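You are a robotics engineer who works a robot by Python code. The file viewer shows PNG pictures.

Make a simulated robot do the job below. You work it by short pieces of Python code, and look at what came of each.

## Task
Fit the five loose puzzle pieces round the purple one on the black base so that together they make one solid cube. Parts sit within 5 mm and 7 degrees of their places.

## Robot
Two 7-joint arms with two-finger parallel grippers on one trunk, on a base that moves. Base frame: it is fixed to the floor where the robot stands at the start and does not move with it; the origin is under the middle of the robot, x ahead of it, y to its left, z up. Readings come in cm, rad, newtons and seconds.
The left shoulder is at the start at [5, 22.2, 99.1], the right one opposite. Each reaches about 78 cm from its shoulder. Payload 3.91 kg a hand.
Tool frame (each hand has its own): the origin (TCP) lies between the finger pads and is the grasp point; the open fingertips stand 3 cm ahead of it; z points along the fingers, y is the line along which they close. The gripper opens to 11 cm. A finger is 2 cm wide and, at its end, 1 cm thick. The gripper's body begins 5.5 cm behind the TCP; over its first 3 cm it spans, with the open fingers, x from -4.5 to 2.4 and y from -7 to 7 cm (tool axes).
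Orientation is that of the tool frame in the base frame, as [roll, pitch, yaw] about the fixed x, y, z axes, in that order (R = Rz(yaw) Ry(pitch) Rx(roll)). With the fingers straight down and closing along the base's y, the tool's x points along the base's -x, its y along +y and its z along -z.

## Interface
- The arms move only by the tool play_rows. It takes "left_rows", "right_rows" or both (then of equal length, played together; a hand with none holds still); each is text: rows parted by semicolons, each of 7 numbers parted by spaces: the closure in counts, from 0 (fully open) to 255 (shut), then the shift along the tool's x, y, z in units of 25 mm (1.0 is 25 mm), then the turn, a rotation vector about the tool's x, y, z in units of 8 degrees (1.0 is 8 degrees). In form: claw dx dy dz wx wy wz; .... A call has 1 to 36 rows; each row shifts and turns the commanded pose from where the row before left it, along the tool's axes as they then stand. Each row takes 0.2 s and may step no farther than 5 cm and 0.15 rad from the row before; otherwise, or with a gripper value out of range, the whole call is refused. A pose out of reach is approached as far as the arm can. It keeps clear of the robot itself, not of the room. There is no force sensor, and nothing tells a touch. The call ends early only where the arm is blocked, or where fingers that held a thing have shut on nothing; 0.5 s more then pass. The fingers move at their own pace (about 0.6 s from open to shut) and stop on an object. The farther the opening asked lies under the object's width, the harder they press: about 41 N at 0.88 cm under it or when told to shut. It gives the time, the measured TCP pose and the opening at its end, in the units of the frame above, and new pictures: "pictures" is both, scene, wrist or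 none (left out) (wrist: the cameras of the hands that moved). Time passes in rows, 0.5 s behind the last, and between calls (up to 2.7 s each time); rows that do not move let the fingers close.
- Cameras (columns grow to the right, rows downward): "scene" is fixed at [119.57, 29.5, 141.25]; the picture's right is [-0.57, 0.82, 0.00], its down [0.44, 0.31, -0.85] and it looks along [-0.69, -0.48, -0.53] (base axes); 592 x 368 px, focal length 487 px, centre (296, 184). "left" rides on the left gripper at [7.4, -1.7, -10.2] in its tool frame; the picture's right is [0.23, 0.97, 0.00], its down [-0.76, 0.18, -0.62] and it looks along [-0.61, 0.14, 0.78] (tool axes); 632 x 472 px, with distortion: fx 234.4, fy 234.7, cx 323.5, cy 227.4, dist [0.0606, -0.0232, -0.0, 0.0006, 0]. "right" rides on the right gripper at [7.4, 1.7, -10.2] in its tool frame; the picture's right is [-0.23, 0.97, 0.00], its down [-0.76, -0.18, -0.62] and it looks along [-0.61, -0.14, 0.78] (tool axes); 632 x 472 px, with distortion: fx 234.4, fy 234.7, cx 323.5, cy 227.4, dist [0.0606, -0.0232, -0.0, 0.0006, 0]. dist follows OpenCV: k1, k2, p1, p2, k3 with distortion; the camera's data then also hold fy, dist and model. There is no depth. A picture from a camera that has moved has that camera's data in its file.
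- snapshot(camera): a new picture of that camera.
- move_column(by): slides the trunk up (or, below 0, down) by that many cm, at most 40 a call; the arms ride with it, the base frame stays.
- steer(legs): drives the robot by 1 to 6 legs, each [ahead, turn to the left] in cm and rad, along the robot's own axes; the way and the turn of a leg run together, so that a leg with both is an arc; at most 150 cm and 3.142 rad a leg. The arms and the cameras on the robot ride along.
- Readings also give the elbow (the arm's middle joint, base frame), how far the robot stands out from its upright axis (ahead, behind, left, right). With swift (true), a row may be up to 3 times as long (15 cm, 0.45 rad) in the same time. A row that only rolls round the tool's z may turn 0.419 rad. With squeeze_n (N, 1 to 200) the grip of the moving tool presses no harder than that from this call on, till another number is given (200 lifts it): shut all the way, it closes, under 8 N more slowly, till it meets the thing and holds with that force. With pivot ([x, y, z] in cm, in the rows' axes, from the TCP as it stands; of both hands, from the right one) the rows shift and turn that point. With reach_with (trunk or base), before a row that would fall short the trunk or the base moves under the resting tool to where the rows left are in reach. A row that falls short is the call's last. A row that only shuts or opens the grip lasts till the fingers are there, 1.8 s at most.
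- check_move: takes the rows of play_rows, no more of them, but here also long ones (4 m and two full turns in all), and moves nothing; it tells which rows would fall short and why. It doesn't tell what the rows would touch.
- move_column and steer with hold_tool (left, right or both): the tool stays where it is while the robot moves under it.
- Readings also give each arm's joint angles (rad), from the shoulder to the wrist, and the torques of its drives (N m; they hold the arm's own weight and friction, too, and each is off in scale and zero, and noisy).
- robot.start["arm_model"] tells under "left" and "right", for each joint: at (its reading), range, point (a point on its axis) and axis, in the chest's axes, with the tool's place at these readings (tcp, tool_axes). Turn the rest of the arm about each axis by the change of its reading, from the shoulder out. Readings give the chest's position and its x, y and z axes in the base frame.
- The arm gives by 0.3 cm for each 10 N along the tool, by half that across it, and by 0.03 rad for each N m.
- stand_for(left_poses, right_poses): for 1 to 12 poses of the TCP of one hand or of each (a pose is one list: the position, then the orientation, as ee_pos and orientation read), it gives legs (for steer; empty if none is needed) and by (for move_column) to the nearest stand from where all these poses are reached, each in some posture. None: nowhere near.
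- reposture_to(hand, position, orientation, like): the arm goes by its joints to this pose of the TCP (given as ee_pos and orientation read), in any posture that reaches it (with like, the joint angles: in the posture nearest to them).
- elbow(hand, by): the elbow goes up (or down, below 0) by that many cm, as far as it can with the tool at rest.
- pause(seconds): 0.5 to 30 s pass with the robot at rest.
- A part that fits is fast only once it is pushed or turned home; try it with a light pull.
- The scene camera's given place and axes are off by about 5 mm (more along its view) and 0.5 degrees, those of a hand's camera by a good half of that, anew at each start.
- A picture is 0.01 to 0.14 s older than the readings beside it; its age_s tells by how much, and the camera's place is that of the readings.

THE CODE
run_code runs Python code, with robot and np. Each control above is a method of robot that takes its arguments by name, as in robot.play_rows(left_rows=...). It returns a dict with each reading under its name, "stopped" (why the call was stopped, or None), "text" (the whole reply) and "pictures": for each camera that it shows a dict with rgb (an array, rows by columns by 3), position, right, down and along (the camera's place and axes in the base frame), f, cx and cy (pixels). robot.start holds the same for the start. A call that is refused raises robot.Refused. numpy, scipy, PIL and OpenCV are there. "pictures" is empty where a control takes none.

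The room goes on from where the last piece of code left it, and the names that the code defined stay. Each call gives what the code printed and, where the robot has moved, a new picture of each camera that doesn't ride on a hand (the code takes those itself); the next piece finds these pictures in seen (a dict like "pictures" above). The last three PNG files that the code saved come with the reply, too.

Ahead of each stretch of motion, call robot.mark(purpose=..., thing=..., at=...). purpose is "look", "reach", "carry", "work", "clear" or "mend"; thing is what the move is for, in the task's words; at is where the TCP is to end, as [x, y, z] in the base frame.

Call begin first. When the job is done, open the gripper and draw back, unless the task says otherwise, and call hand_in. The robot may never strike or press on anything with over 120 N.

Request:
begin()

```text
The code runs in /workdir/runs/start0.
clock: 0.0
left_ee_pos: [48.79, 11.02, 115.37]
left_orientation: [3.141, 0.004, -3.14]
left_finger_gap: 10.99
left_joint angles: [2.412, 0.044, -2.166, 0.586, -0.684, 2.011, -2.655]
left_joint torques: [12.29, 0.58, 1.83, -3.54, -0.08, 0.12, 0.01]
left_elbow: [25.7, 21.92, 120.68]
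right_ee_pos: [37.59, -22.75, 114.55]
right_orientation: [-3.14, 0.001, -3.141]
right_finger_gap: 11.02
right_joint angles: [-0.356, 2.56, 0.902, 1.398, -0.675, 1.895, -2.522]
right_joint torques: [11.84, 3.1, 3.39, -2.39, 0.01, 0.06, -0.02]
right_elbow: [15.47, -37.28, 122.91]
trunk travel left (down, up): [-23.3, 24.9]
robot x, y, heading: [-0.07, 0.02, -0.003]
stands out: [53.4, 29.3, 29.3, 44.7]
chest position: [0.03, 0.03, 99.1]
chest axes: [[1.0, 0.0, 0.0], [0.0, 1.0, 0.0], [0.0, 0.0, 1.0]]
at 0 s; pictures: scene
```

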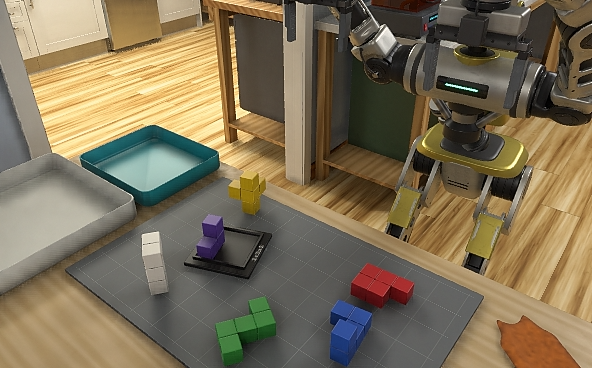

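```python
from PIL import Image
import cv2, pickle
print(robot.start.keys())
print(robot.start['text'])
print(robot.start['arm_model'])
P={}
for c in ['scene','left','right']:
    r=robot.snapshot(camera=c)
    p=r['pictures'][c]; P[c]=p
    print(c,{k:v for k,v in p.items() if k!='rgb'})
    im=Image.fromarray(p['rgb']); im.resize((im.width*2,im.height*2),Image.LANCZOS).save(f'{c}0.png')
```

```text
dict_keys(['stopped', 'text', 'clock', 'left_ee_pos', 'left_orientation', 'left_finger_gap', 'left_joint angles', 'left_joint torques', 'left_elbow', 'right_ee_pos', 'right_orientation', 'right_finger_gap', 'right_joint angles', 'right_joint torques', 'right_elbow', 'trunk travel left (down, up)', 'robot x, y, heading', 'stands out', 'chest position', 'chest axes', 'pictures', 'arm_model'])
clock: 0.0
left_ee_pos: [48.79, 11.02, 115.37]
left_orientation: [3.141, 0.004, -3.14]
left_finger_gap: 10.99
left_joint angles: [2.412, 0.044, -2.166, 0.586, -0.684, 2.011, -2.655]
left_joint torques: [12.29, 0.58, 1.83, -3.54, -0.08, 0.12, 0.01]
left_elbow: [25.7, 21.92, 120.68]
right_ee_pos: [37.59, -22.75, 114.55]
right_orientation: [-3.14, 0.001, -3.141]
right_finger_gap: 11.02
right_joint angles: [-0.356, 2.56, 0.902, 1.398, -0.675, 1.895, -2.522]
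right_joint torques: [11.84, 3.1, 3.39, -2.39, 0.01, 0.06, -0.02]
right_elbow: [15.47, -37.28, 122.91]
trunk travel left (down, up): [-23.3, 24.9]
robot x, y, heading: [-0.07, 0.02, -0.003]
stands out: [53.4, 29.3, 29.3, 44.7]
chest position: [0.03, 0.03, 99.1]
chest axes: [[1.0, 0.0, 0.0], [0.0, 1.0, 0.0], [0.0, 0.0, 1.0]]
{'left': {'at': [2.41222, 0.04311, -2.1656, 0.58643, -0.68434, 2.00992, -2.65534], 'range': [[-1.15192, 2.96706], [-0.40143, 2.56563], [-2.56563, 2.56563], [0.03491, 2.51327], [-2.86234, 2.86234], [-2.00713, 2.00713], [-3.00197, 3.00197]], 'point': [[5.0, 15.78, 0.0], [5.0, 22.22, 0.0], [10.94, 22.61, 6.65], [25.7, 21.85, 21.47], [33.06, 19.39, 26.82], [48.71, 11.12, 35.22], [48.73, 11.12, 29.72]], 'axis': [[0.0, -1.0, 0.0], [-0.7455, 0.0, 0.6665], [-0.6658, -0.0431, -0.7448], [0.6014, 0.5598, -0.57], [-0.7989, 0.422, -0.4285], [0.4664, 0.8846, 0.0015], [-0.004, 0.0004, 1.0]], 'slides': [False, False, False, False, False, False, False], 'tcp': [48.78, 11.12, 16.22], 'tool_axes': [[-1.0, -0.001, -0.004], [-0.001, 1.0, -0.0004], [0.004, -0.0004, -1.0]]}, 'right': {'at': [-0.3564, 2.55987, 0.90164, 1.39731, -0.67614, 1.8963, -2.52148], 'range': [[-1.15192, 2.96706], [-0.40143, 2.56563], [-2.56563, 2.56563], [0.03491, 2.51327], [-2.86234, 2.86234], [-2.00713, 2.00713], [-3.00197, 3.00197]], 'point': [[5.0, -15.78, 0.0], [5.0, -22.22, 0.0], [7.6, -27.13, 6.99], [15.14, -37.27, 23.68], [22.57, -33.5, 28.1], [37.67, -22.72, 34.36], [37.67, -22.71, 28.86]], 'axis': [[0.0, -1.0, 0.0], [-0.9372, 0.0, 0.3489], [0.2915, -0.5495, 0.783], [-0.6161, 0.5183, 0.5931], [0.7711, 0.5507, 0.3197], [-0.5812, 0.8137, 0.0003], [-0.0001, 0.0002, -1.0]], 'slides': [False, False, False, False, False, False, False], 'tcp': [37.66, -22.71, 15.36], 'tool_axes': [[-1.0, -0.0001, 0.0001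], [-0.0001, 1.0, 0.0002], [-0.0001, 0.0002, -1.0]]}}
scene {'position': array([119.57,  29.5 , 141.25]), 'right': array([-0.5725,  0.8199,  0.    ]), 'down': array([ 0.4381,  0.3059, -0.8452]), 'along': array([-0.693 , -0.4839, -0.5344]), 'f': 486.9, 'cx': 296.0, 'cy': 184.0, 'age_s': 0.087}
left {'position': array([ 41.34,   9.33, 125.49]), 'right': array([-0.2276,  0.9737, -0.0019]), 'down': array([0.7588, 0.1785, 0.6264]), 'along': array([ 0.6103,  0.1412, -0.7795]), 'f': 234.4, 'cx': 323.5, 'cy': 227.4, 'fy': 234.7, 'dist': array([ 0.0606, -0.0232, -0.    ,  0.0006,  0.    ]), 'model': 'radial', 'age_s': 0.087}
right {'position': array([ 30.38, -20.97, 124.84]), 'right': array([2.272e-01, 9.739e-01, 6.000e-04]), 'down': array([ 0.762 , -0.1782,  0.6226]), 'along': array([ 0.6064, -0.1411, -0.7826]), 'f': 234.4, 'cx': 323.5, 'cy': 227.4, 'fy': 234.7, 'dist': array([ 0.0606, -0.0232, -0.    ,  0.0006,  0.    ]), 'model': 'radial', 'age_s': 0.095}
at 0 s; pictures: scene0.png, left0.png, right0.png
```

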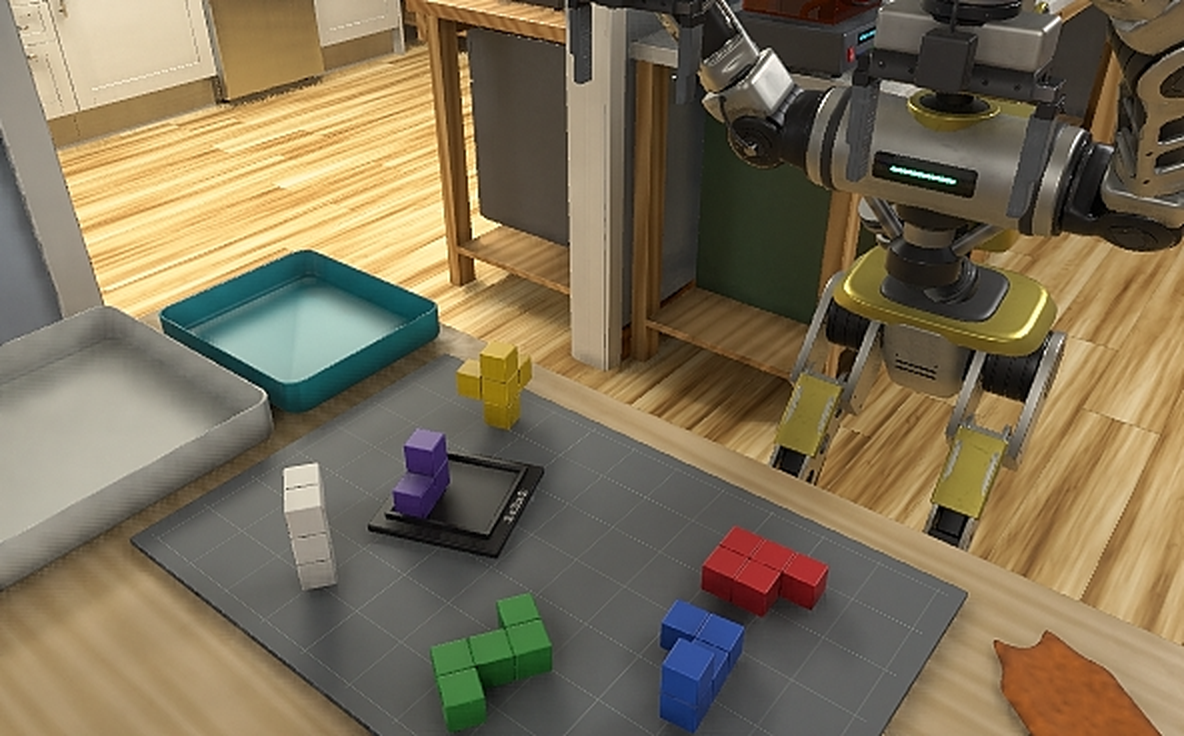

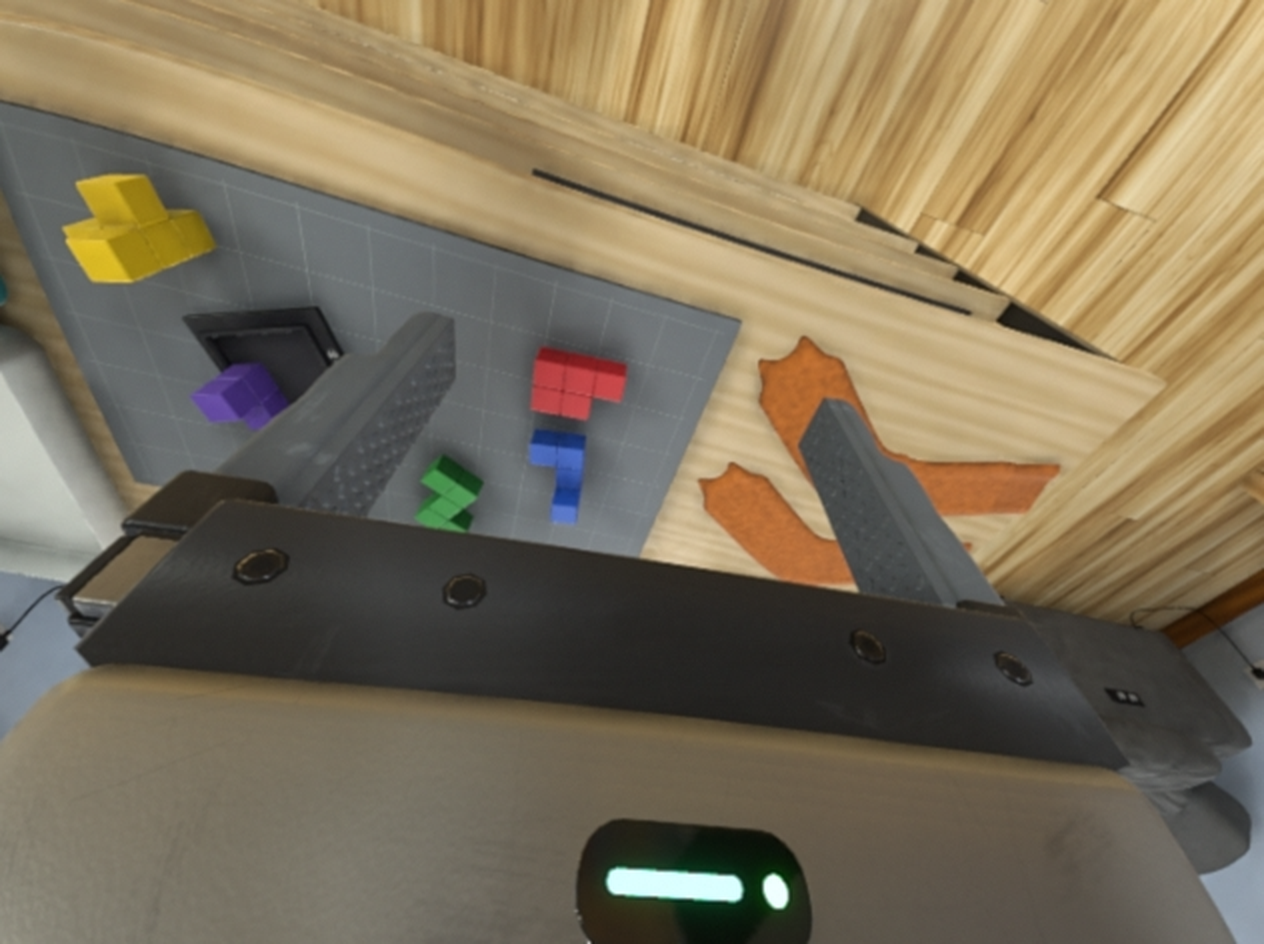

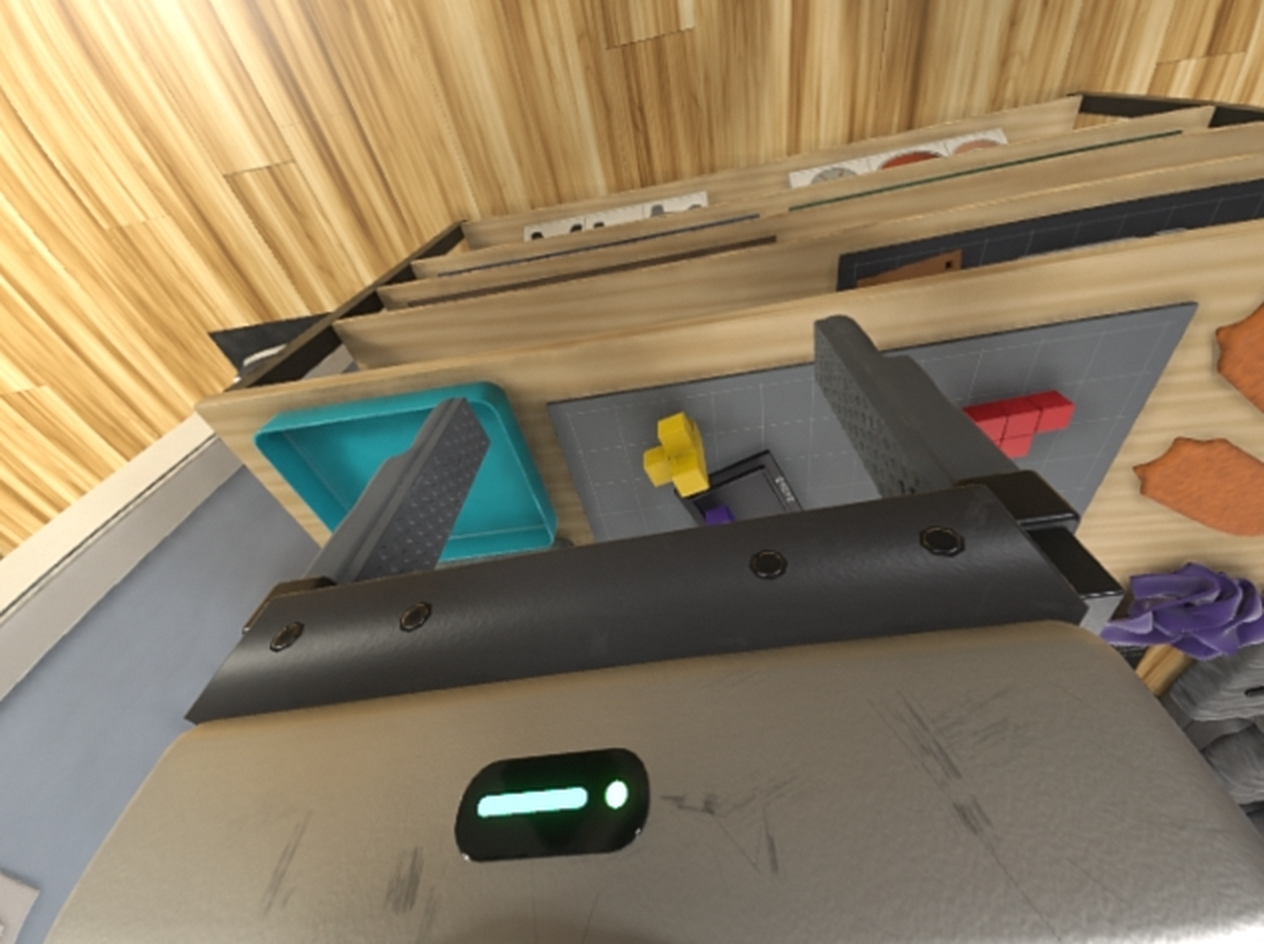

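```python
def avg(c,n=6):
    ps=[robot.snapshot(camera=c)['pictures'][c] for _ in range(n)]
    p=dict(ps[0]); p['rgb']=np.mean([q['rgb'].astype(float) for q in ps],0).round().astype(np.uint8); return p
P0={c:avg(c) for c in ['scene','left','right']}
def crop(p,box,s=8,gamma=1.0,grid=False):
    a=p['rgb'][box[1]:box[3],box[0]:box[2]]
    a=(255*(a/255.)**gamma).astype(np.uint8)
    b=cv2.resize(a,None,fx=s,fy=s,interpolation=cv2.INTER_CUBIC)
    if grid:
        for x in range((box[0]//10+1)*10,box[2],10):
            X=int((x-box[0]+.5)*s); cv2.line(b,(X,0),(X,8),(255,255,255),1); cv2.putText(b,str(x),(X-12,20),0,0.4,(255,255,255),1)
        for y in range((box[1]//10+1)*10,box[3],10):
            Y=int((y-box[1]+.5)*s); cv2.line(b,(0,Y),(8,Y),(255,255,255),1); cv2.putText(b,str(y),(10,Y+4),0,0.4,(255,255,255),1)
    return b
def save(a,n): Image.fromarray(a).save(n)
save(crop(P0['scene'],(130,160,290,300),8,0.8,True),'a.png')
save(crop(P0['scene'],(200,250,430,368),6,0.8,True),'b.png')
save(crop(P0['left'],(20,70,330,280),4,0.8,True),'c.png')
print(robot.snapshot(camera='scene')['text'])
```

```text
taken
at 0 s; pictures: a.png, b.png, c.png
```

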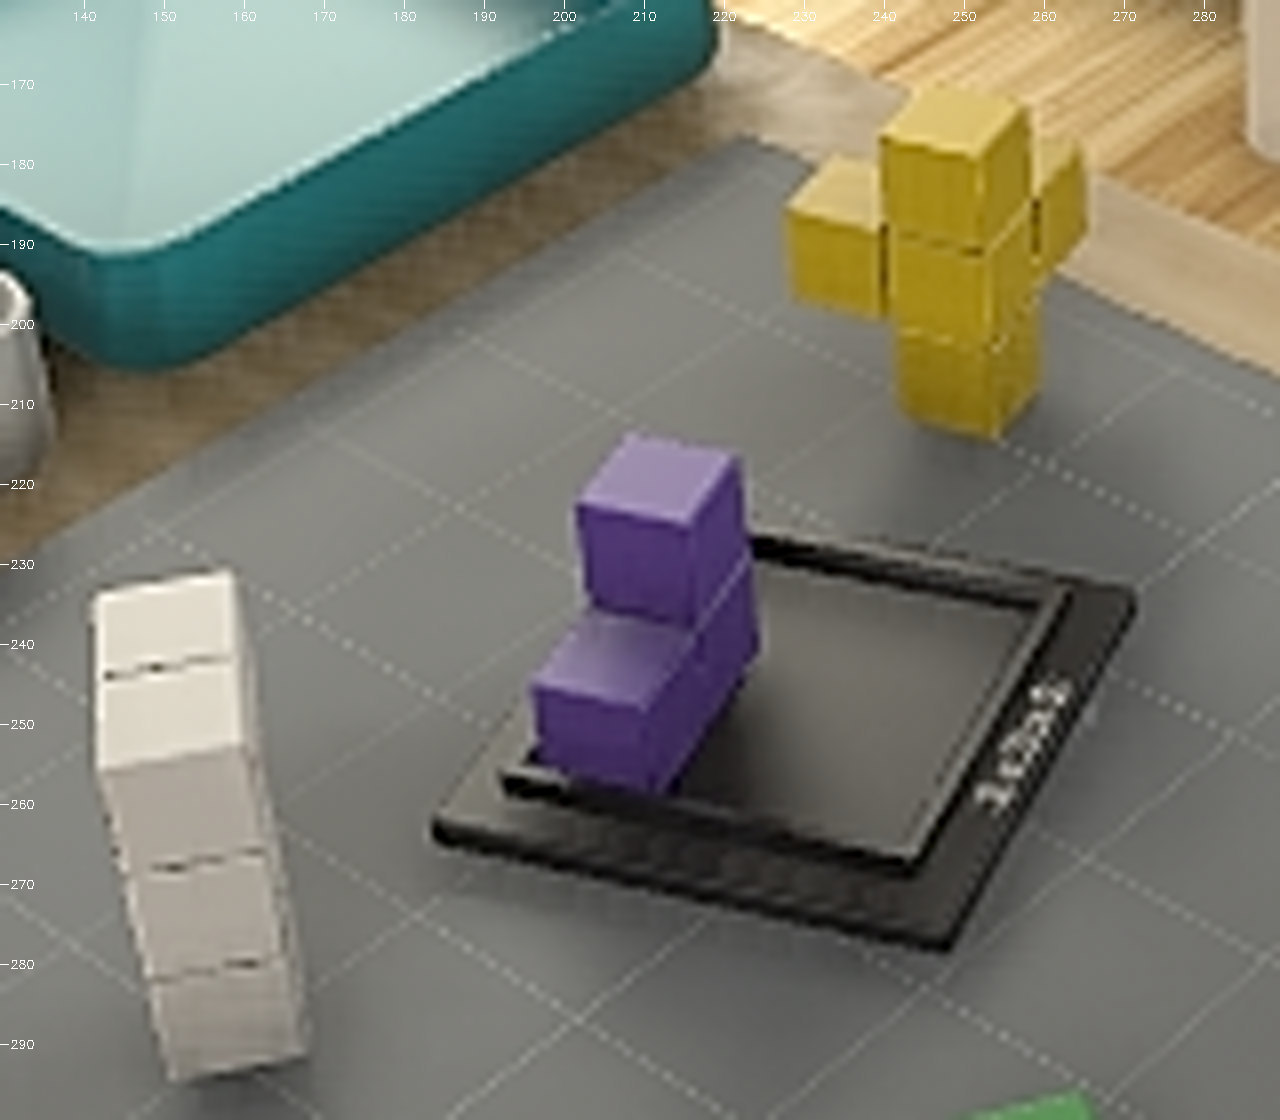

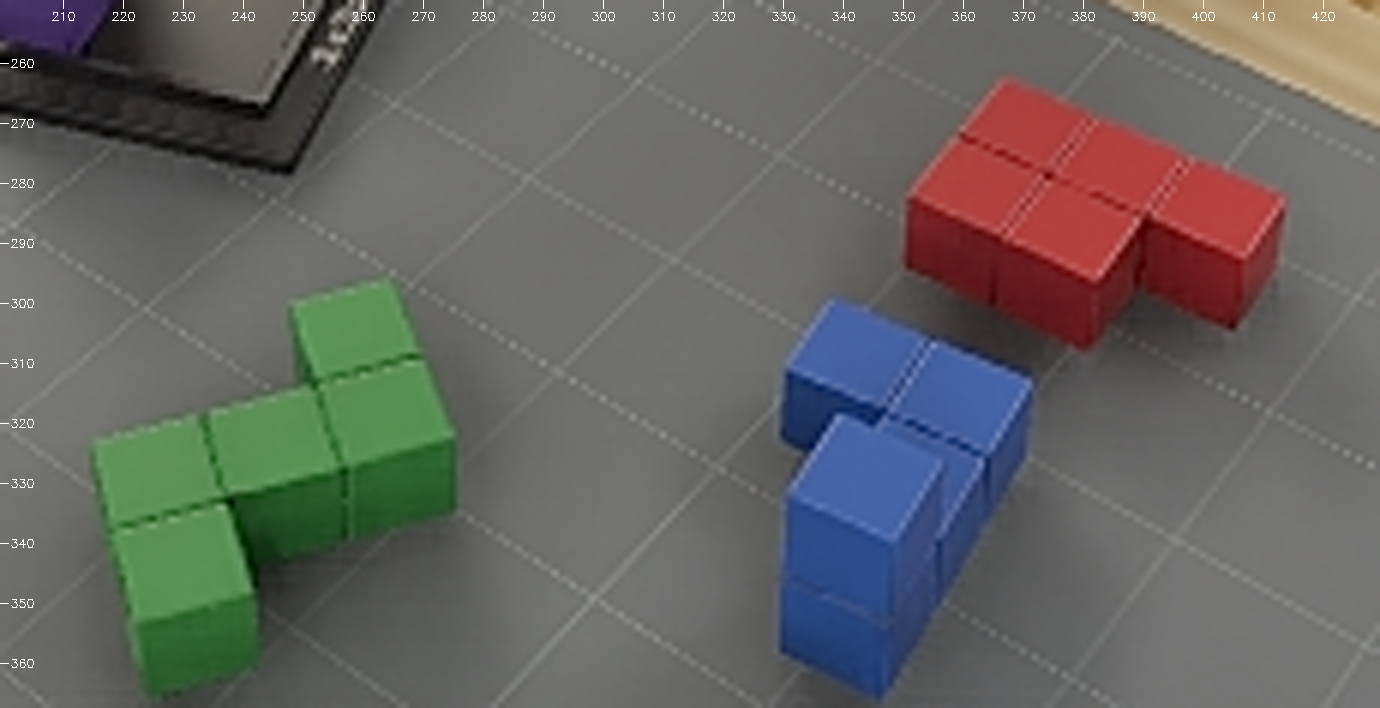

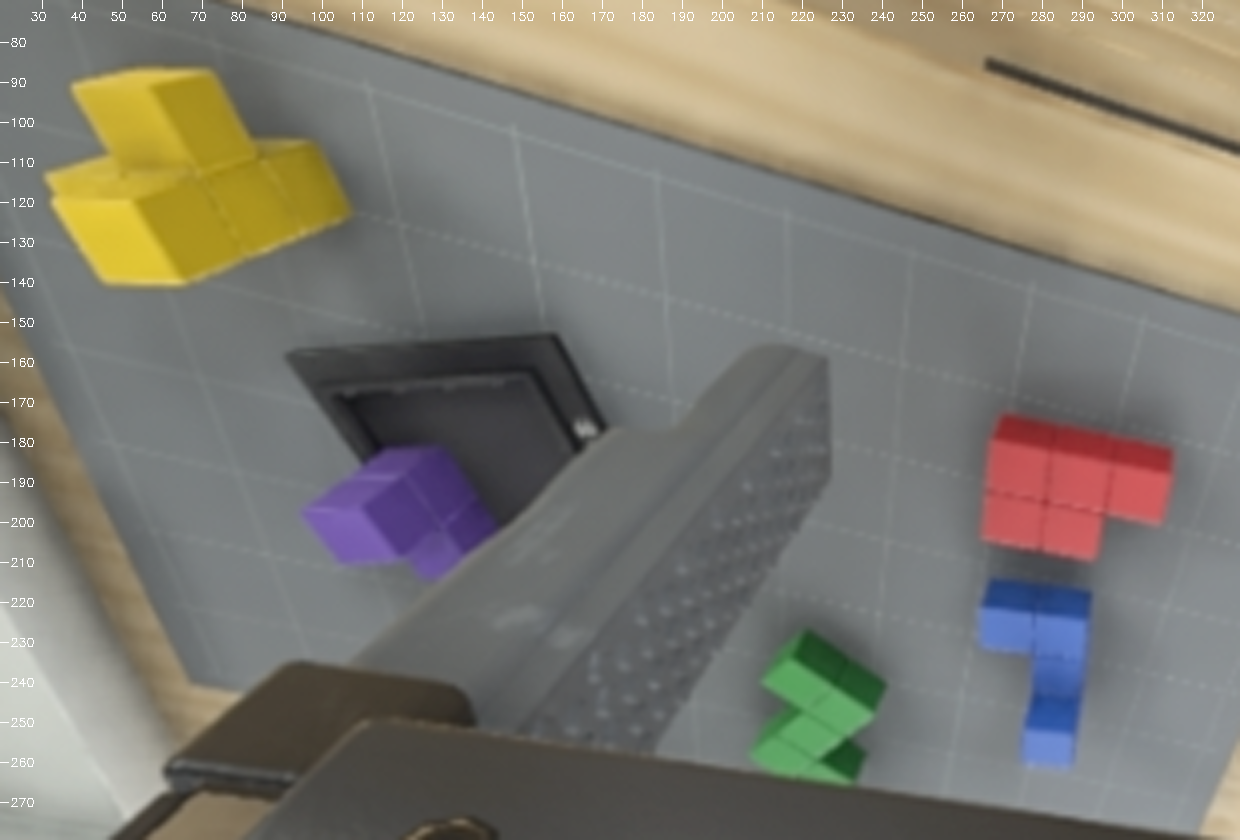

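```python
from scipy.optimize import least_squares
from scipy.spatial.transform import Rotation as Rot
def camR(p):
    R=np.array([p['right'],p['down'],p['along']]).T
    u,s,vt=np.linalg.svd(R); return u@vt
def proj(p,X,d=None):
    R=camR(p); t=np.array(p['position'],float)
    if d is not None:
        t=t+R@d[:3]; R=R@Rot.from_rotvec(d[3:]).as_matrix()
    Y=(np.atleast_2d(X)-t)@R
    x=Y[:,0]/Y[:,2]; y=Y[:,1]/Y[:,2]
    if 'dist' in p:
        k1,k2,p1,p2,k3=p['dist']; r2=np.minimum(x*x+y*y,3.5); g=1+k1*r2+k2*r2**2+k3*r2**3
        x,y=x*g+2*p1*x*y+p2*(r2+2*x*x), y*g+p1*(r2+2*y*y)+2*p2*x*y
    return np.c_[p['f']*x+p['cx']-.5,p.get('fy',p['f'])*y+p['cy']-.5]
def ray(p,uv,d=None):
    R=camR(p); t=np.array(p['position'],float)
    if d is not None:
        t=t+R@d[:3]; R=R@Rot.from_rotvec(d[3:]).as_matrix()
    K=np.array([[p['f'],0,p['cx']-.5],[0,p.get('fy',p['f']),p['cy']-.5],[0,0,1]])
    n=cv2.undistortPoints(np.array([[uv]],float),K,np.array(p.get('dist',np.zeros(5)),float))[0,0]
    return t,R@np.array([n[0],n[1],1])
def onz(p,uv,z,d=None):
    t,v=ray(p,uv,d); return t+v*(z-t[2])/v[2]
def Rz(a): return Rot.from_rotvec([0,0,a]).as_matrix()
A=lambda X,Y:(130+X/8-.5,160+Y/8-.5)
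B=lambda X,Y:(200+X/6-.5,250+Y/6-.5)
C=lambda X,Y:(20+X/4-.5,70+Y/4-.5)
obs=[('red','scene',(0,0,1),B(1005,76)),('red','scene',(0,3,1),B(1287,198)),('red','scene',(1,3,1),B(1243,257)),('red','scene',(2,2,1),B(1096,280)),('red','scene',(2,0,1),B(908,196)),('red','scene',(2,0,0),B(905,268)),('red','scene',(2,2,0),B(1088,351)),('red','scene',(1,3,0),B(1234,331)),
('red','left',(0,0,0),C(1003,414)),('red','left',(0,3,0),C(1172,449)),('red','left',(1,3,1),C(1162,525)),('red','left',(2,2,1),C(1097,561)),('red','left',(2,0,1),C(982,540)),
('blue','scene',(0,0,1),B(833,297)),('blue','scene',(0,2,1),B(1033,379)),('blue','scene',(1,0,1),B(783,367)),('blue','scene',(3,1,2),B(787,492)),('blue','scene',(3,2,2),B(893,541)),('blue','scene',(2,2,2),B(944,460)),('blue','scene',(2,1,2),B(840,415)),('blue','scene',(3,1,0),B(781,652)),('blue','scene',(3,2,0),B(882,700)),
('blue','left',(0,0,0),C(989,578)),('blue','left',(0,2,0),C(1091,591)),('blue','left',(1,0,1),C(979,646)),('blue','left',(3,1,2),C(1023,763)),('blue','left',(3,2,2),C(1074,768)),
('green','scene',(0,2,1),B(289,302)),('green','scene',(0,3,1),B(389,278)),('green','scene',(2,3,1),B(456,435)),('green','scene',(2,3,0),B(456,510)),('green','scene',(1,0,1),B(91,442)),('green','scene',(3,0,1),B(134,622)),('green','scene',(3,1,1),B(254,592)),('green','scene',(3,0,0),B(149,699)),
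('green','left',(0,2,0),C(808,629)),('green','left',(0,3,0),C(886,685)),
('yellow','scene',(1,0,3),A(880,138)),('yellow','scene',(1,1,3),A(978,155)),('yellow','scene',(0,1,3),A(1028,99)),('yellow','scene',(1,1,0),A(993,439)),('yellow','scene',(1,0,0),A(900,418)),('yellow','scene',(1,-1,2),A(785,207)),('yellow','scene',(1,-1,1),A(793,301)),('yellow','scene',(-1,1,2),A(1082,143)),
('yellow','left',(1,1,0),C(352,214)),('yellow','left',(0,1,0),C(312,140)),('yellow','left',(1,1,3),C(186,285)),('yellow','left',(1,0,3),C(105,284)),('yellow','left',(0,1,3),C(134,199)),('yellow','left',(-1,0,2),C(72,85)),('yellow','left',(-1,1,1),C(212,70)),
('white','scene',(-1,0,3),A(92,594)),('white','scene',(-1,1,3),A(231,570)),('white','scene',(1,1,3),A(247,744)),('white','scene',(1,0,3),A(101,772)),('white','scene',(1,0,0),A(170,1082)),('white','scene',(1,1,0),A(307,1054)),
('purple','scene',(1,0,2),A(630,432)),('purple','scene',(1,1,2),A(741,453)),('purple','scene',(2,1,2),A(690,524)),('purple','scene',(2,0,2),A(576,502)),('purple','scene',(3,0,1),A(531,685)),('purple','scene',(3,1,1),A(644,708)),('purple','scene',(1,1,0),A(762,647)),
('purple','left',(1,0,2),C(303,514)),('purple','left',(2,0,2),C(338,564)),('purple','left',(2,1,2),C(402,562)),('purple','left',(1,1,0),C(445,447))]
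obs=[o for o in obs if not(o[0]=='green' and o[1]=='left')]
names=['purple','red','blue','green','yellow','white']
def unpack(x):
    return x[0],x[1],{n:x[2+3*i:5+3*i] for i,n in enumerate(names)},{'scene':x[20:26],'left':x[26:32]}
def res(x):
    s,z,po,d=unpack(x); r=[]
    for n,c,v,uv in obs:
        X=Rz(po[n][2])@(np.array(v)*s)+[po[n][0],po[n][1],z]
        r+=list((proj(P0[c],X,d[c])[0]-uv)/0.5)
    r+=list(d['scene']/np.array([.4,.4,.7,.007,.007,.007]))+list(d['left']/np.array([.2,.2,.3,.004,.004,.004]))
    return np.array(r)
x0=np.r_[3,80,[60,-10,0]*6,np.zeros(12)]
o=least_squares(res,x0); s,z,po,d=unpack(o.x)
print(s,z,d); 
for n in names: print(n,po[n][:2],np.degrees(po[n][2]))
print(np.round(o.fun,1))
print(np.sqrt(np.diag(np.linalg.inv(o.jac.T@o.jac)))[:8])
```

```text
2.7326908484825463 83.8670486010494 {'scene': array([-0.14516736,  0.14673644,  0.34624979, -0.00686034,  0.00520063,
       -0.00779887]), 'left': array([ 0.03520911,  0.02153873, -0.09433904,  0.01048075,  0.01285304,
        0.00873957])}
purple [ 68.22952877 -23.9883369 ] 18.016273908890675
red [62.61259404  4.62356271] 0.7350742258955544
blue [72.47648056  4.8950193 ] 4.658127918383379
green [85.05266103 -9.33074284] 54.080943221254316
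yellow [ 58.00347676 -24.76364548] 12.830891183355394
white [ 85.02664868 -23.30918078] 51.72811808257904
[ 0.1  0.2 -0.6 -0.4  0.1  0.8  1.2 -0.3  0.6 -1.3 -0.8 -0.4  0.1  1.3
 -1.5  1.3 -0.1  0.   0.1 -0.8 -0.8 -0.6 -0.3 -0.5  1.4  0.3 -0.8 -0.2
 -0.2  0.7 -0.5  0.1 -0.3 -0.8  1.6 -0.2  1.7 -1.4 -0.1 -2.3 -2.1 -1.
 -0.2  0.1  1.   1.5  0.8  0.7  1.5  3.   0.2  0.9 -0.3  0.7 -1.3  0.6
  0.4  0.1 -0.7  0.9 -0.2  1.7 -0.3 -1.   1.4 -0.5  1.3 -1.3 -0.7 -0.1
  0.6 -2.4  1.9 -0.7  2.  -0.6  1.3 -1.4 -0.1 -2.5  0.9 -1.6  0.7 -1.9
  1.2 -1.3  0.7  1.7  0.9  1.4 -0.1  0.4 -0.4  0.8 -1.4  0.6 -3.4  2.4
  0.4  2.  -0.3  0.1  0.2  0.2  0.8 -0.3 -0.  -0.6 -0.8  0.3  0.   0.3
 -1.   2.5 -0.5  2.8 -0.8  3.2 -1.2  2.9 -1.2  1.  -0.3  1.5 -1.4  2.5
 -1.4 -4.8  2.3 -3.1  1.  -4.4 -0.1 -3.4 -0.4  0.4  0.5 -1.   0.7 -1.1
  0.2  0.1 -0.3  2.6  3.2  2.2]
[0.02411911 0.40848458 0.29773331 0.39901616 0.0126736  0.25359346
 0.24179674 0.00744008]
at 0 s; pictures: none, as the robot has not moved
```

```python
def res(x):
    s,z,po,d=unpack(x); r=[]
    for n,c,v,uv in obs:
        X=Rz(po[n][2])@(np.array(v)*s)+[po[n][0],po[n][1],z+(x[32] if n=='purple' else 0)]
        r+=list((proj(P0[c],X,d[c])[0]-uv)/0.5)
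    r+=list(d['scene']/np.array([.4,.4,.7,.007,.007,.007]))+list(d['left']/np.array([.2,.2,.3,.004,.004,.004]))
    return np.array(r)
o=least_squares(res,np.r_[o.x[:32],0.5]); s,z,po,d=unpack(o.x)
print(s,z,o.x[32],d); 
for n in names: print(n,po[n][:2],np.degrees(po[n][2]))
print(np.round(o.fun,1))
cells={'purple':[(1,0,0),(2,0,0),(1,0,1)],
'red':[(0,0,0),(0,1,0),(0,2,0),(1,0,0),(1,1,0)],
'blue':[(0,0,0),(0,1,0),(1,1,0),(2,1,0),(2,1,1)],
'green':[(0,2,0),(1,2,0),(1,1,0),(1,0,0),(2,0,0)],
'yellow':[(0,0,0),(0,0,1),(0,0,2),(-1,0,1),(0,-1,1)],
'white':[(0,0,0),(0,0,1),(0,0,2),(-1,0,2)]}
import itertools
rots=[np.round(r).astype(int) for r in Rot.create_group('O').as_matrix()]
rots.sort(key=lambda r:-r[2,2])
def placements(n):
    out={}
    for R in rots:
        c=np.array(cells[n])@R.T
        m=c.min(0); ext=c.max(0)-m
        for t in itertools.product(*[range(3-e) for e in ext]):
            cc=c-m+t; k=frozenset(map(tuple,cc.tolist()))
            if k not in out: out[k]=(R,cc)
    return out
PL={n:placements(n) for n in names[1:]}
sols=[]
def rec(i,used,cur):
    if i==6: sols.append(dict(cur)); return
    n=names[i]
    for k,v in PL[n].items():
        if not k&used: cur[n]=v; rec(i+1,used|k,cur)
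rec(1,frozenset(cells['purple']),{})
print(len(sols))
for so in sols:
    print('---',sum(v[0][2,2]==1 for v in so.values()))
    for n,(R,cc) in so.items(): print(n,'up->',R[:,2],'x->',R[:,0],cc.tolist())
```

```text
2.7416535669312223 83.88435040268907 0.8206894162121555 {'scene': array([-0.09379583, -0.16634605, -0.07650343, -0.0103252 , -0.00202776,
        0.00629731]), 'left': array([ 0.02813203, -0.01859099,  0.07733518,  0.00067715,  0.00367946,
        0.00110696])}
purple [ 68.88111995 -24.13215626] 17.254041630088636
red [63.260178   4.2323537] 0.44133209766951864
blue [73.07658357  4.46000207] 4.577728443608267
green [ 85.47980212 -10.00163496] 53.62138398693065
yellow [ 58.55826804 -25.31915864] 12.112296025747247
white [ 85.26352536 -24.28528784] 50.932858315357905
[ 0.3  0.  -0.2 -1.   0.3  0.4  1.  -0.2  0.4 -0.9 -0.5  0.   0.5  1.3
 -0.9  0.8 -0.1 -0.1  0.  -0.1 -1.4  0.2 -0.9 -0.2  1.  -0.  -0.6  0.1
  0.1  0.4 -0.3  0.7 -0.8  0.2  1.1  0.5  1.3 -1.  -0.5 -1.7 -1.4 -0.3
  0.6  0.5  0.8  0.1  0.6 -0.3  1.1  1.5 -0.5 -0.6 -1.1 -0.6 -1.1  0.7
  0.5 -0.  -1.1  0.7 -0.   1.3  0.  -0.5  1.1 -0.3  0.8 -1.3 -0.4 -0.1
 -1.1 -0.5  0.   1.   0.4  0.9  0.9  0.  -0.4 -0.9 -0.1  0.3  0.1 -0.1
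  0.4 -0.1  1.   0.   1.5 -0.2 -0.  -0.6 -0.1 -0.8 -1.  -0.1 -2.5  0.9
  1.2  0.8  0.   0.7  0.2  0.6 -0.3 -0.1 -0.7 -0.3  0.2 -0.4  0.6 -0.4
 -0.1 -0.1  0.4  0.1 -0.3  0.7 -0.8  0.5 -0.6 -1.1  0.3 -0.7  0.5  0.
 -1.9 -0.9  1.8  0.7  0.6 -0.1  0.3 -0.  -0.2 -0.4 -0.1 -1.5 -0.3  0.9
  0.1 -0.1  0.3  0.2  0.9  0.3]
1
--- 5
red up-> [0 0 1] x-> [ 0 -1  0] [[0, 2, 0], [1, 2, 0], [2, 2, 0], [0, 1, 0], [1, 1, 0]]
blue up-> [0 0 1] x-> [1 0 0] [[0, 1, 1], [0, 2, 1], [1, 2, 1], [2, 2, 1], [2, 2, 2]]
green up-> [0 0 1] x-> [-1  0  0] [[2, 0, 2], [1, 0, 2], [1, 1, 2], [1, 2, 2], [0, 2, 2]]
yellow up-> [0 0 1] x-> [1 0 0] [[2, 1, 0], [2, 1, 1], [2, 1, 2], [1, 1, 1], [2, 0, 1]]
white up-> [0 0 1] x-> [ 0 -1  0] [[0, 0, 0], [0, 0, 1], [0, 0, 2], [0, 1, 2]]
at 0 s; pictures: none, as the robot has not moved
```

```python
for uv in [(270,183),(400,238),(591,322)]: print('scene',onz(P0['scene'],uv,z,d['scene']))
for uv in [(10,11),(200,55),(400,128),(581,191)]: print('left',onz(P0['left'],uv,z,d['left']))
for uv in [(98,202),(300,166),(500,132),(630,109)]: print('right',onz(P0['right'],uv,z))
pi=np.pi
print(robot.stand_for(right_poses=[[84,-4,88,pi,0,pi],[84,-23,93,pi,0,pi],[72,-19,90,pi,0,pi],[60,-24,93,pi,0,pi]]))
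print(robot.stand_for(right_poses=[[72,-19,90,pi,0,pi],[60,-24,93,pi,0,pi]]))
save(crop(P0['scene'],(370,100,560,300),5,0.8,True),'a.png')
save(crop(P0['right'],(280,180,560,280),5,0.8,True),'b.png')
```

```text
scene [ 49.74287269 -26.42154018  83.8843504 ]
scene [51.13445039  4.89037321 83.8843504 ]
scene [53.23954115 36.93285567 83.8843504 ]
left [ 47.92345641 -31.13093015  83.8843504 ]
left [47.69157259 -6.79883923 83.8843504 ]
left [50.14886863 24.78177437 83.8843504 ]
left [53.54298209 64.15655049 83.8843504 ]
right [ 45.71708966 -70.64172204  83.8843504 ]
right [ 47.19365145 -29.22634542  83.8843504 ]
right [49.29681548  4.62266695 83.8843504 ]
right [50.16923567 23.50408841 83.8843504 ]
{'stopped': None, 'text': 'legs: [[0.0, -0.464], [16.77, 0.0], [0.0, 1.511]]\nby: 10.0', 'legs': [[0.0, -0.464], [16.77, 0.0], [0.0, 1.511]], 'by': 10.0, 'pictures': {}}
{'stopped': None, 'text': 'legs: [[15.0, 0.0], [0.0, 0.262]]\nby: 0.0', 'legs': [[15.0, 0.0], [0.0, 0.262]], 'by': 0.0, 'pictures': {}}
at 0 s; pictures: scene, a.png, b.png
```

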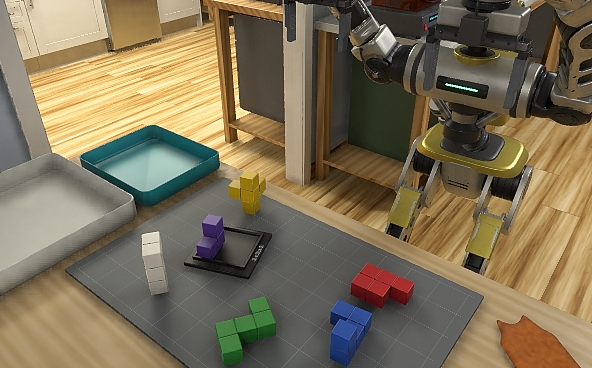

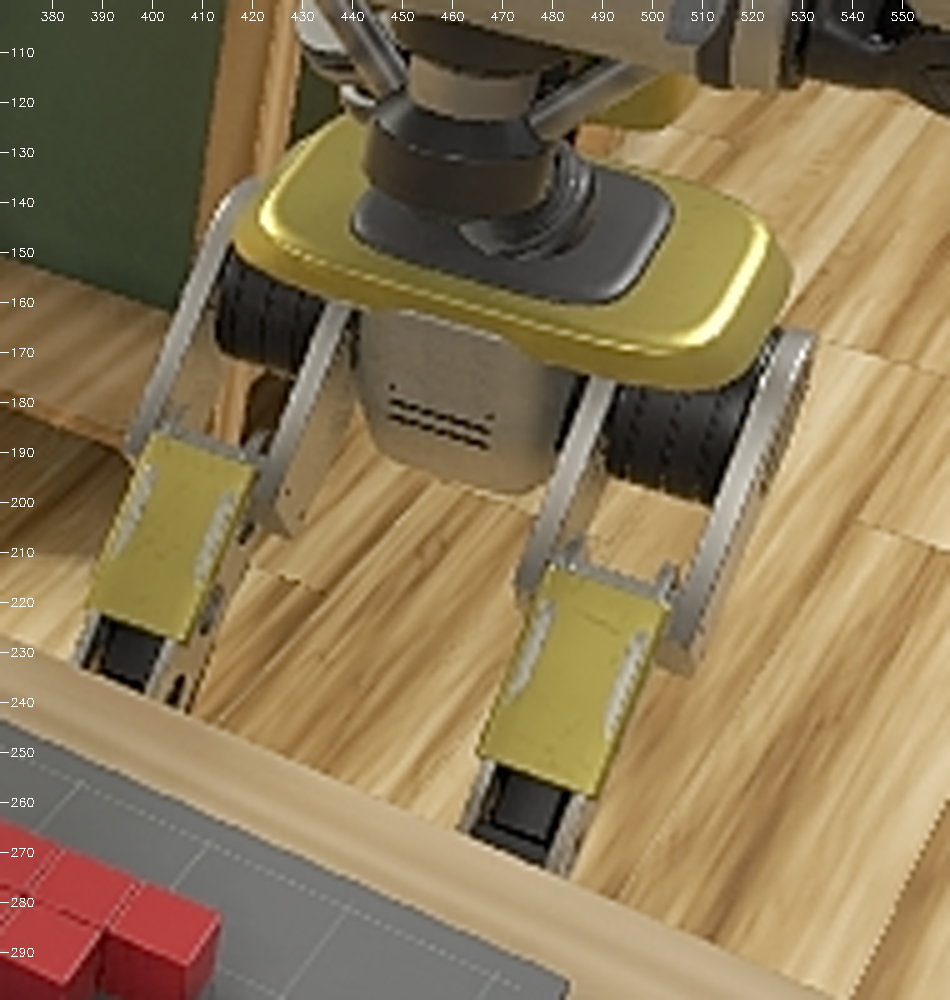

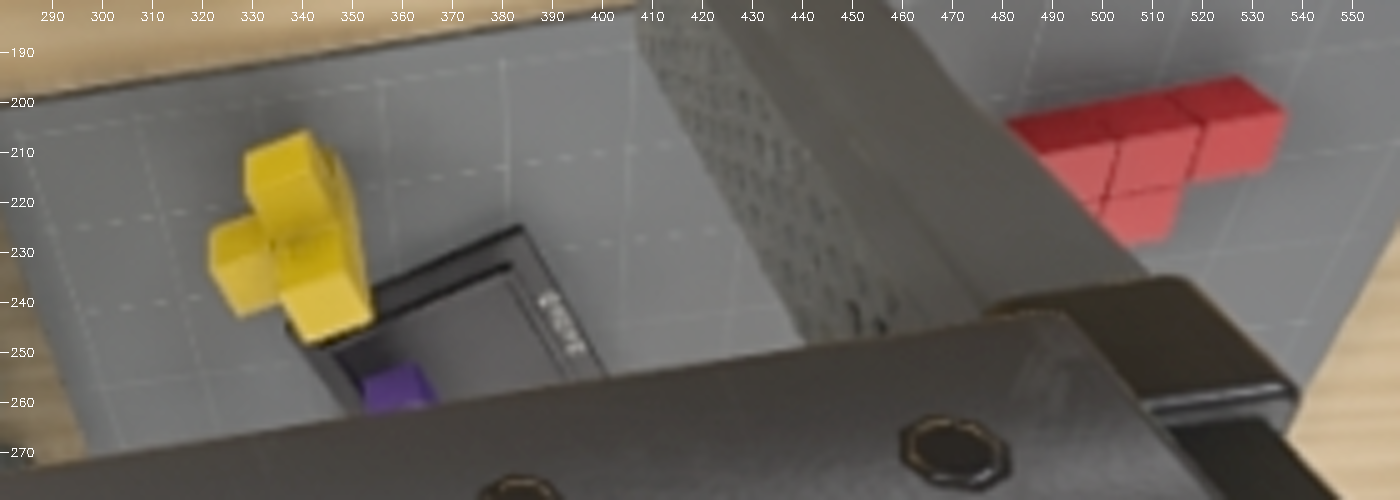

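```python
print(onz(P0['left'],(430,103),2,d['left']), onz(P0['right'],(231,111),2), onz(P0['right'],(536,47),2))
D0=np.diag([-1.,1,-1])
def Rt(phi): return Rz(np.radians(phi))@D0
def pose_of(r,h='right'): return np.array(r[h+'_ee_pos'],float),Rot.from_euler('xyz',r[h+'_orientation']).as_matrix()
def mkrows(start,poses,claws):
    p,R=start; out=[]
    if np.isscalar(claws): claws=[claws]*len(poses)
    for (q,S),c in zip(poses,claws):
        dx=R.T@(np.array(q)-p)/2.5; w=np.degrees(Rot.from_matrix(R.T@S).as_rotvec())/8
        out.append('%d '%round(c)+' '.join('%.4f'%v for v in np.r_[dx,w])); p,R=np.array(q,float),S
    return '; '.join(out)
seq=[(65,8.4,98,0),(65,8.4,88,0),(65,8,97,0),(71,-16.5,97,-73),(71,-16.5,89,-73),(71,-16.5,102,-73),(59.6,-23.7,102,-78),(59.6,-23.7,93,-78),(59.6,-23.7,102,-78),(74.4,-18,102,-73),(74.4,-18,94,-73),(74.4,-18,102,-73),(77,9,100,-85),(77,9,88,-85),(77,9,100,-85),(71,-16.5,100,-73),(71,-16.5,92,-73),(71,-16.5,102,-73),(84.5,-23,102,51),(84.5,-23,93,51),(84.5,-23,104,51),(69.5,-22,104,-73),(69.5,-22,94,-73),(69.5,-22,102,-73),(84.6,-4.3,102,54),(84.6,-4.3,88,54),(84.6,-4.3,99,54),(71.6,-19,99,17),(71.6,-19,94,17),(71.6,-19,105,17)]
for L,th,up in [(15,.75,0),(15,.75,10),(15,.75,18),(14,.7,18)]:
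    b=np.array([L*np.sin(th)/th,L*(1-np.cos(th))/th,up])
    ps=[(Rz(-th)@(np.array(q[:3])-b),Rz(-th)@Rt(q[3])) for q in seq]
    r=robot.check_move(right_rows=mkrows(pose_of(robot.start),ps,0))
    print(L,th,up,r['text']); 
print(r.keys())
```

```text
[54.27402666 63.89586193  2.        ] [ 47.3376595  -69.67079499   2.        ] [54.47730262 62.18680078  2.        ]
15 0.75 0 right hand would fall short: row 19, 20, 21, 22, 25, 26, 27, 28 (row 19: joint 7 at its end (1 is at the shoulder); short by 5.3 cm and 0.75 rad; another posture of the arm reaches the last pose; with reach_with the robot looks for a place from which the rows are in reach)
Traceback (most recent call last):
  File "code6", line 17, in <module>
    r=robot.check_move(right_rows=mkrows(pose_of(robot.start),ps,0))
Refused: row 30 goes too far
at 0 s; pictures: scene
```

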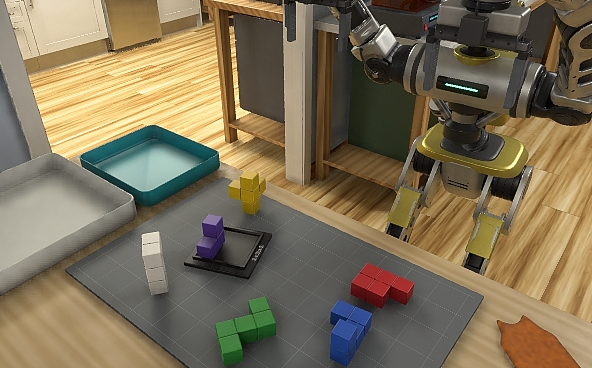

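```python
def test(seq,L,th,up):
    b=np.array([L*np.sin(th)/th,L*(1-np.cos(th))/th,up])
    ps=[(Rz(-th)@(np.array(q[:3])-b),Rz(-th)@Rt(q[3])) for q in seq]
    try:
        r=robot.check_move(right_rows=mkrows(pose_of(robot.start),ps,0)); print(L,th,up,r['text']); return r
    except robot.Refused as e: print(L,th,up,e)
seqA=seq[:18]
seqB=[(65,8.4,98,0),(71,-16.5,102,-73),(84.5,-23,102,-39),(84.5,-23,93,-39),(84.5,-23,104,-39),(69.5,-22,104,-163),(69.5,-22,94,-163),(69.5,-22,102,-163),(84.6,-4.3,102,-126),(84.6,-4.3,87,-126),(84.6,-4.3,99,-126),(71.6,-19,99,-163),(71.6,-19,94,-163),(71.6,-19,105,-163)]
seqC=[(65,8.4,98,0),(71,-16.5,102,-73),(84.5,-23,102,-129),(84.5,-23,93,-129),(84.5,-23,104,-129),(69.5,-22,104,-253),(69.5,-22,94,-253),(69.5,-22,102,-253)]+seqB[8:]
for L,th,up in [(15,.75,0),(15,.75,10),(15,.75,18),(15,.6,12)]:
    for q in (seqA,seqB,seqC): r=test(q,L,th,up)
print(r)
AM=robot.start['arm_model']['right']
def fk(q):
    R=np.eye(3); t=np.zeros(3); pts=[]
    for a,p,q0,qi in zip(AM['axis'],AM['point'],AM['at'],q):
        a=np.array(a)/np.linalg.norm(a); p=np.array(p); pts.append(R@p+t)
        Q=Rot.from_rotvec(a*(qi-q0)).as_matrix(); t=t+R@(p-Q@p); R=R@Q
    return R@np.array(AM['tcp'])+t,R@np.array(AM['tool_axes']).T,pts
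lo,hi=np.array(AM['range']).T
def ik(p,R,q0):
    def f(q):
        a,B,_=fk(q); return np.r_[a-p,30*Rot.from_matrix(B@R.T).as_rotvec(),0.3*(q-q0)]
    return least_squares(f,np.clip(q0,lo+1e-3,hi-1e-3),bounds=(lo,hi)).x
for L,th,up in [(15,.75,0),(15,.75,14)]:
    b=np.array([L*np.sin(th)/th,L*(1-np.cos(th))/th,up+99.1]); q=np.array(AM['at'])
    print(up)
    for w in seqA[::2]+seqB[2:]:
        q=ik(Rz(-th)@(np.array(w[:3])-b),Rz(-th)@Rt(w[3]),q); print(w,q.round(2),(Rz(th)@fk(q)[2][3]+b).round())
```

```text
15 0.75 0 every row is in reach
15 0.75 0 right hand would fall short: row 5, 6 (row 5: joint 4 at its end (1 is at the shoulder); short by 1.3 cm and 0.0 rad; another posture of the arm reaches the last pose; with reach_with the robot looks for a place from which the rows are in reach)
15 0.75 0 right hand would fall short: row 5 (row 5: joint 4 at its end (1 is at the shoulder); short by 1.3 cm and 0.0 rad; another posture of the arm reaches the last pose; with reach_with the robot looks for a place from which the rows are in reach)
15 0.75 10 every row is in reach
15 0.75 10 every row is in reach
15 0.75 10 every row is in reach
15 0.75 18 every row is in reach
15 0.75 18 right hand would fall short: row 10 (row 10: joint 1 at its end (1 is at the shoulder); short by 1.3 cm and 0.0 rad; another posture of the arm reaches the last pose; with reach_with the robot looks for a place from which the rows are in reach)
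15 0.75 18 right hand would fall short: row 10 (row 10: joint 1 at its end (1 is at the shoulder); short by 1.1 cm and 0.0 rad; another posture of the arm reaches the last pose; with reach_with the robot looks for a place from which the rows are in reach)
15 0.6 12 right hand would fall short: row 14 (row 14: joint 1, 2 at its end (1 is at the shoulder); short by 0.8 cm and 0.0 rad; another posture of the arm reaches the last pose; with reach_with the robot looks for a place from which the rows are in reach)
15 0.6 12 right hand would fall short: row 10 (row 10: joint 1, 2 at its end (1 is at the shoulder); short by 0.7 cm and 0.0 rad; another posture of the arm reaches the last pose; with reach_with the robot looks for a place from which the rows are in reach)
15 0.6 12 every row is in reach
{'stopped': None, 'text': 'every row is in reach', 'every row is in reach': '', 'pictures': {}}
0
(65, 8.4, 98, 0) [-0.35  2.25  0.53  1.76 -0.93  1.53 -1.91] [ 54. -18. 117.]
(65, 8, 97, 0) [-0.35  2.23  0.52  1.79 -0.95  1.52 -1.91] [ 54. -19. 116.]
(71, -16.5, 89, -73) [ 0.18  2.36 -0.71  1.75 -0.8   1.13 -1.49] [ 46. -25. 119.]
(59.6, -23.7, 102, -78) [ 0.81  2.57 -0.76  1.85 -0.89  1.67 -1.45] [ 32. -32. 117.]
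(59.6, -23.7, 102, -78) [ 0.81  2.57 -0.76  1.85 -0.89  1.67 -1.45] [ 32. -32. 117.]
(74.4, -18, 94, -73) [ 0.32  2.15 -0.51  1.51 -1.02  1.49 -1.44] [ 47. -28. 114.]
(77, 9, 100, -85) [-0.56  2.57  0.24  1.14 -0.61  1.5  -0.96] [ 54.  -9. 119.]
(77, 9, 100, -85) [-0.56  2.57  0.24  1.14 -0.61  1.5  -0.96] [ 54.  -9. 119.]
(71, -16.5, 92, -73) [ 0.2   2.4  -0.68  1.71 -0.76  1.2  -1.51] [ 45. -25. 120.]
(84.5, -23, 102, -39) [-0.64  2.24 -0.25  0.32 -0.5   1.81 -2.67] [ 58. -16. 112.]
(84.5, -23, 93, -39) [-0.46  2.18 -0.37  0.76 -0.56  1.48 -2.54] [ 56. -20. 113.]
(84.5, -23, 104, -39) [-0.74  2.25 -0.24  0.15 -0.44  1.91 -2.72] [ 58. -15. 111.]
(69.5, -22, 104, -163) [ 0.26  2.57 -0.72  1.45 -0.6   1.52 -0.21] [ 41. -23. 123.]
(69.5, -22, 94, -163) [ 0.28  2.48 -0.85  1.68 -0.69  1.23 -0.14] [ 42. -25. 121.]
(69.5, -22, 102, -163) [ 0.27  2.56 -0.75  1.51 -0.61  1.46 -0.19] [ 41. -24. 123.]
(84.6, -4.3, 102, -126) [-0.67  2.54 -0.19  0.67 -0.32  1.65 -0.77] [ 56.  -9. 117.]
(84.6, -4.3, 87, -126) [-0.73  2.46 -0.21  1.05 -0.35  1.2  -0.71] [ 58. -10. 115.]
(84.6, -4.3, 99, -126) [-0.65  2.53 -0.21  0.79 -0.33  1.54 -0.75] [ 56.  -9. 117.]
(71.6, -19, 99, -163) [ 0.11  2.57 -0.73  1.53 -0.52  1.32 -0.19] [ 43. -21. 123.]
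(71.6, -19, 94, -163) [ 0.1   2.52 -0.77  1.63 -0.55  1.18 -0.16] [ 44. -22. 122.]
(71.6, -19, 105, -163) [ 0.14  2.57 -0.63  1.37 -0.55  1.53 -0.18] [ 43. -21. 123.]
14
(65, 8.4, 98, 0) [-0.59  2.16  0.45  1.94 -1.18  1.21 -1.8 ] [ 57. -18. 126.]
(65, 8, 97, 0) [-0.6   2.14  0.44  1.95 -1.2   1.19 -1.79] [ 57. -18. 126.]
(71, -16.5, 89, -73) [-0.15  2.2  -0.74  1.78 -0.85  0.71 -1.46] [ 52. -23. 129.]
(59.6, -23.7, 102, -78) [ 0.69  2.57 -1.13  2.1  -0.98  1.14 -1.46] [ 34. -30. 132.]
(59.6, -23.7, 102, -78) [ 0.69  2.57 -1.13  2.1  -0.98  1.14 -1.46] [ 34. -30. 132.]
(74.4, -18, 94, -73) [ 0.42  1.94 -0.8   1.62 -1.23  1.22 -1.35] [ 50. -30. 122.]
(77, 9, 100, -85) [ 1.31  1.   -0.97  1.37 -1.79  1.91 -0.62] [ 61. -14. 110.]
(77, 9, 100, -85) [ 1.31  1.   -0.97  1.37 -1.79  1.91 -0.62] [ 61. -14. 110.]
(71, -16.5, 92, -73) [ 1.26  1.86 -1.41  1.79 -1.52  1.41 -1.18] [ 48. -33. 115.]
(84.5, -23, 102, -39) [ 1.62  1.44 -1.28  0.86 -1.79  1.83 -2.32] [ 57. -25. 114.]
(84.5, -23, 93, -39) [ 1.4   1.49 -1.42  0.91 -1.57  1.55 -2.29] [ 56. -26. 113.]
(84.5, -23, 104, -39) [ 1.72  1.42 -1.3   0.83 -1.84  1.89 -2.34] [ 57. -24. 115.]
(69.5, -22, 104, -163) [ 1.77  1.92 -1.36  1.73 -1.58  1.97  0.25] [ 46. -34. 112.]
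(69.5, -22, 94, -163) [ 1.73  2.   -1.66  1.79 -1.62  1.64  0.24] [ 44. -35. 111.]
(69.5, -22, 102, -163) [ 1.77  1.95 -1.43  1.75 -1.59  1.91  0.25] [ 45. -34. 112.]
(84.6, -4.3, 102, -126) [ 1.71  1.19 -1.49  1.04 -1.64  1.78 -0.35] [ 60. -18. 115.]
(84.6, -4.3, 87, -126) [ 1.39  1.2  -1.56  1.05 -1.55  1.4  -0.34] [ 60. -19. 111.]
(84.6, -4.3, 99, -126) [ 1.64  1.21 -1.5   1.07 -1.62  1.71 -0.34] [ 60. -19. 114.]
(71.6, -19, 99, -163) [ 1.67  1.87 -1.48  1.73 -1.57  1.76  0.31] [ 47. -33. 113.]
(71.6, -19, 94, -163) [ 1.63  1.89 -1.61  1.74 -1.59  1.59  0.31] [ 47. -34. 113.]
(71.6, -19, 105, -163) [ 1.74  1.81 -1.33  1.67 -1.57  1.97  0.31] [ 49. -32. 113.]
at 0 s; pictures: scene
```

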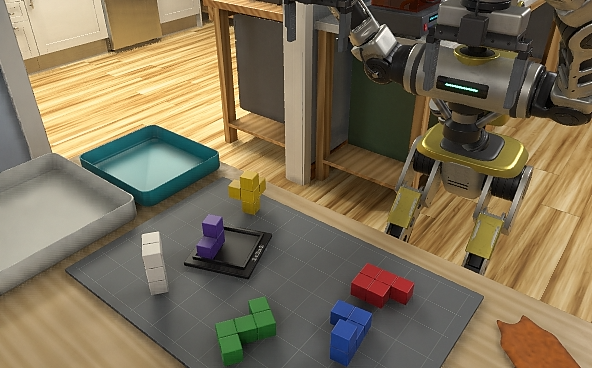

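```python
E=lambda X,Y:(370+X/5-.5,100+Y/5-.5)
for a,b in [(E(85,606),E(596,796)),(E(152,434),E(670,604)),(E(185,641),E(475,753)),(E(75,668),E(574,868)),(E(245,180),E(812,335)),(E(240,255),E(720,385))]:
    f=lambda X:np.r_[proj(P0['scene'],X,d['scene'])[0]-a,proj(P0['scene'],X*[1,-1,1],d['scene'])[0]-b]
    oo=least_squares(f,np.array([10.,-15,50])); print(oo.x.round(1),oo.fun.round(1))
for q in [[84,-4,88],[90,-4,88],[95,0,88],[100,0,88]]:
    print(robot.stand_for(right_poses=[q+[pi,0,pi]],left_poses=[[q[0],q[1]+20,q[2],pi,0,pi]])['text'])
```

```text
[  9.  -15.1  52.9] [ 0.1 -0.2 -0.1  0.2]
[  1.6 -15.1  61.2] [ 0.1 -0.3 -0.1  0.2]
[ 9.3 -8.6 53.2] [-0.1  0.3  0.1 -0.3]
[  9.6 -15.1  48.4] [-0.2  0.4  0.2 -0.4]
[-12.6 -16.7  71.7] [ 0. -0. -0.  0.]
[ -5.3 -13.7  71. ] [ 0.2 -0.8 -0.2  0.8]
legs: None
by: None
legs: None
by: None
legs: None
by: None
legs: None
by: None
at 0 s; pictures: scene
```

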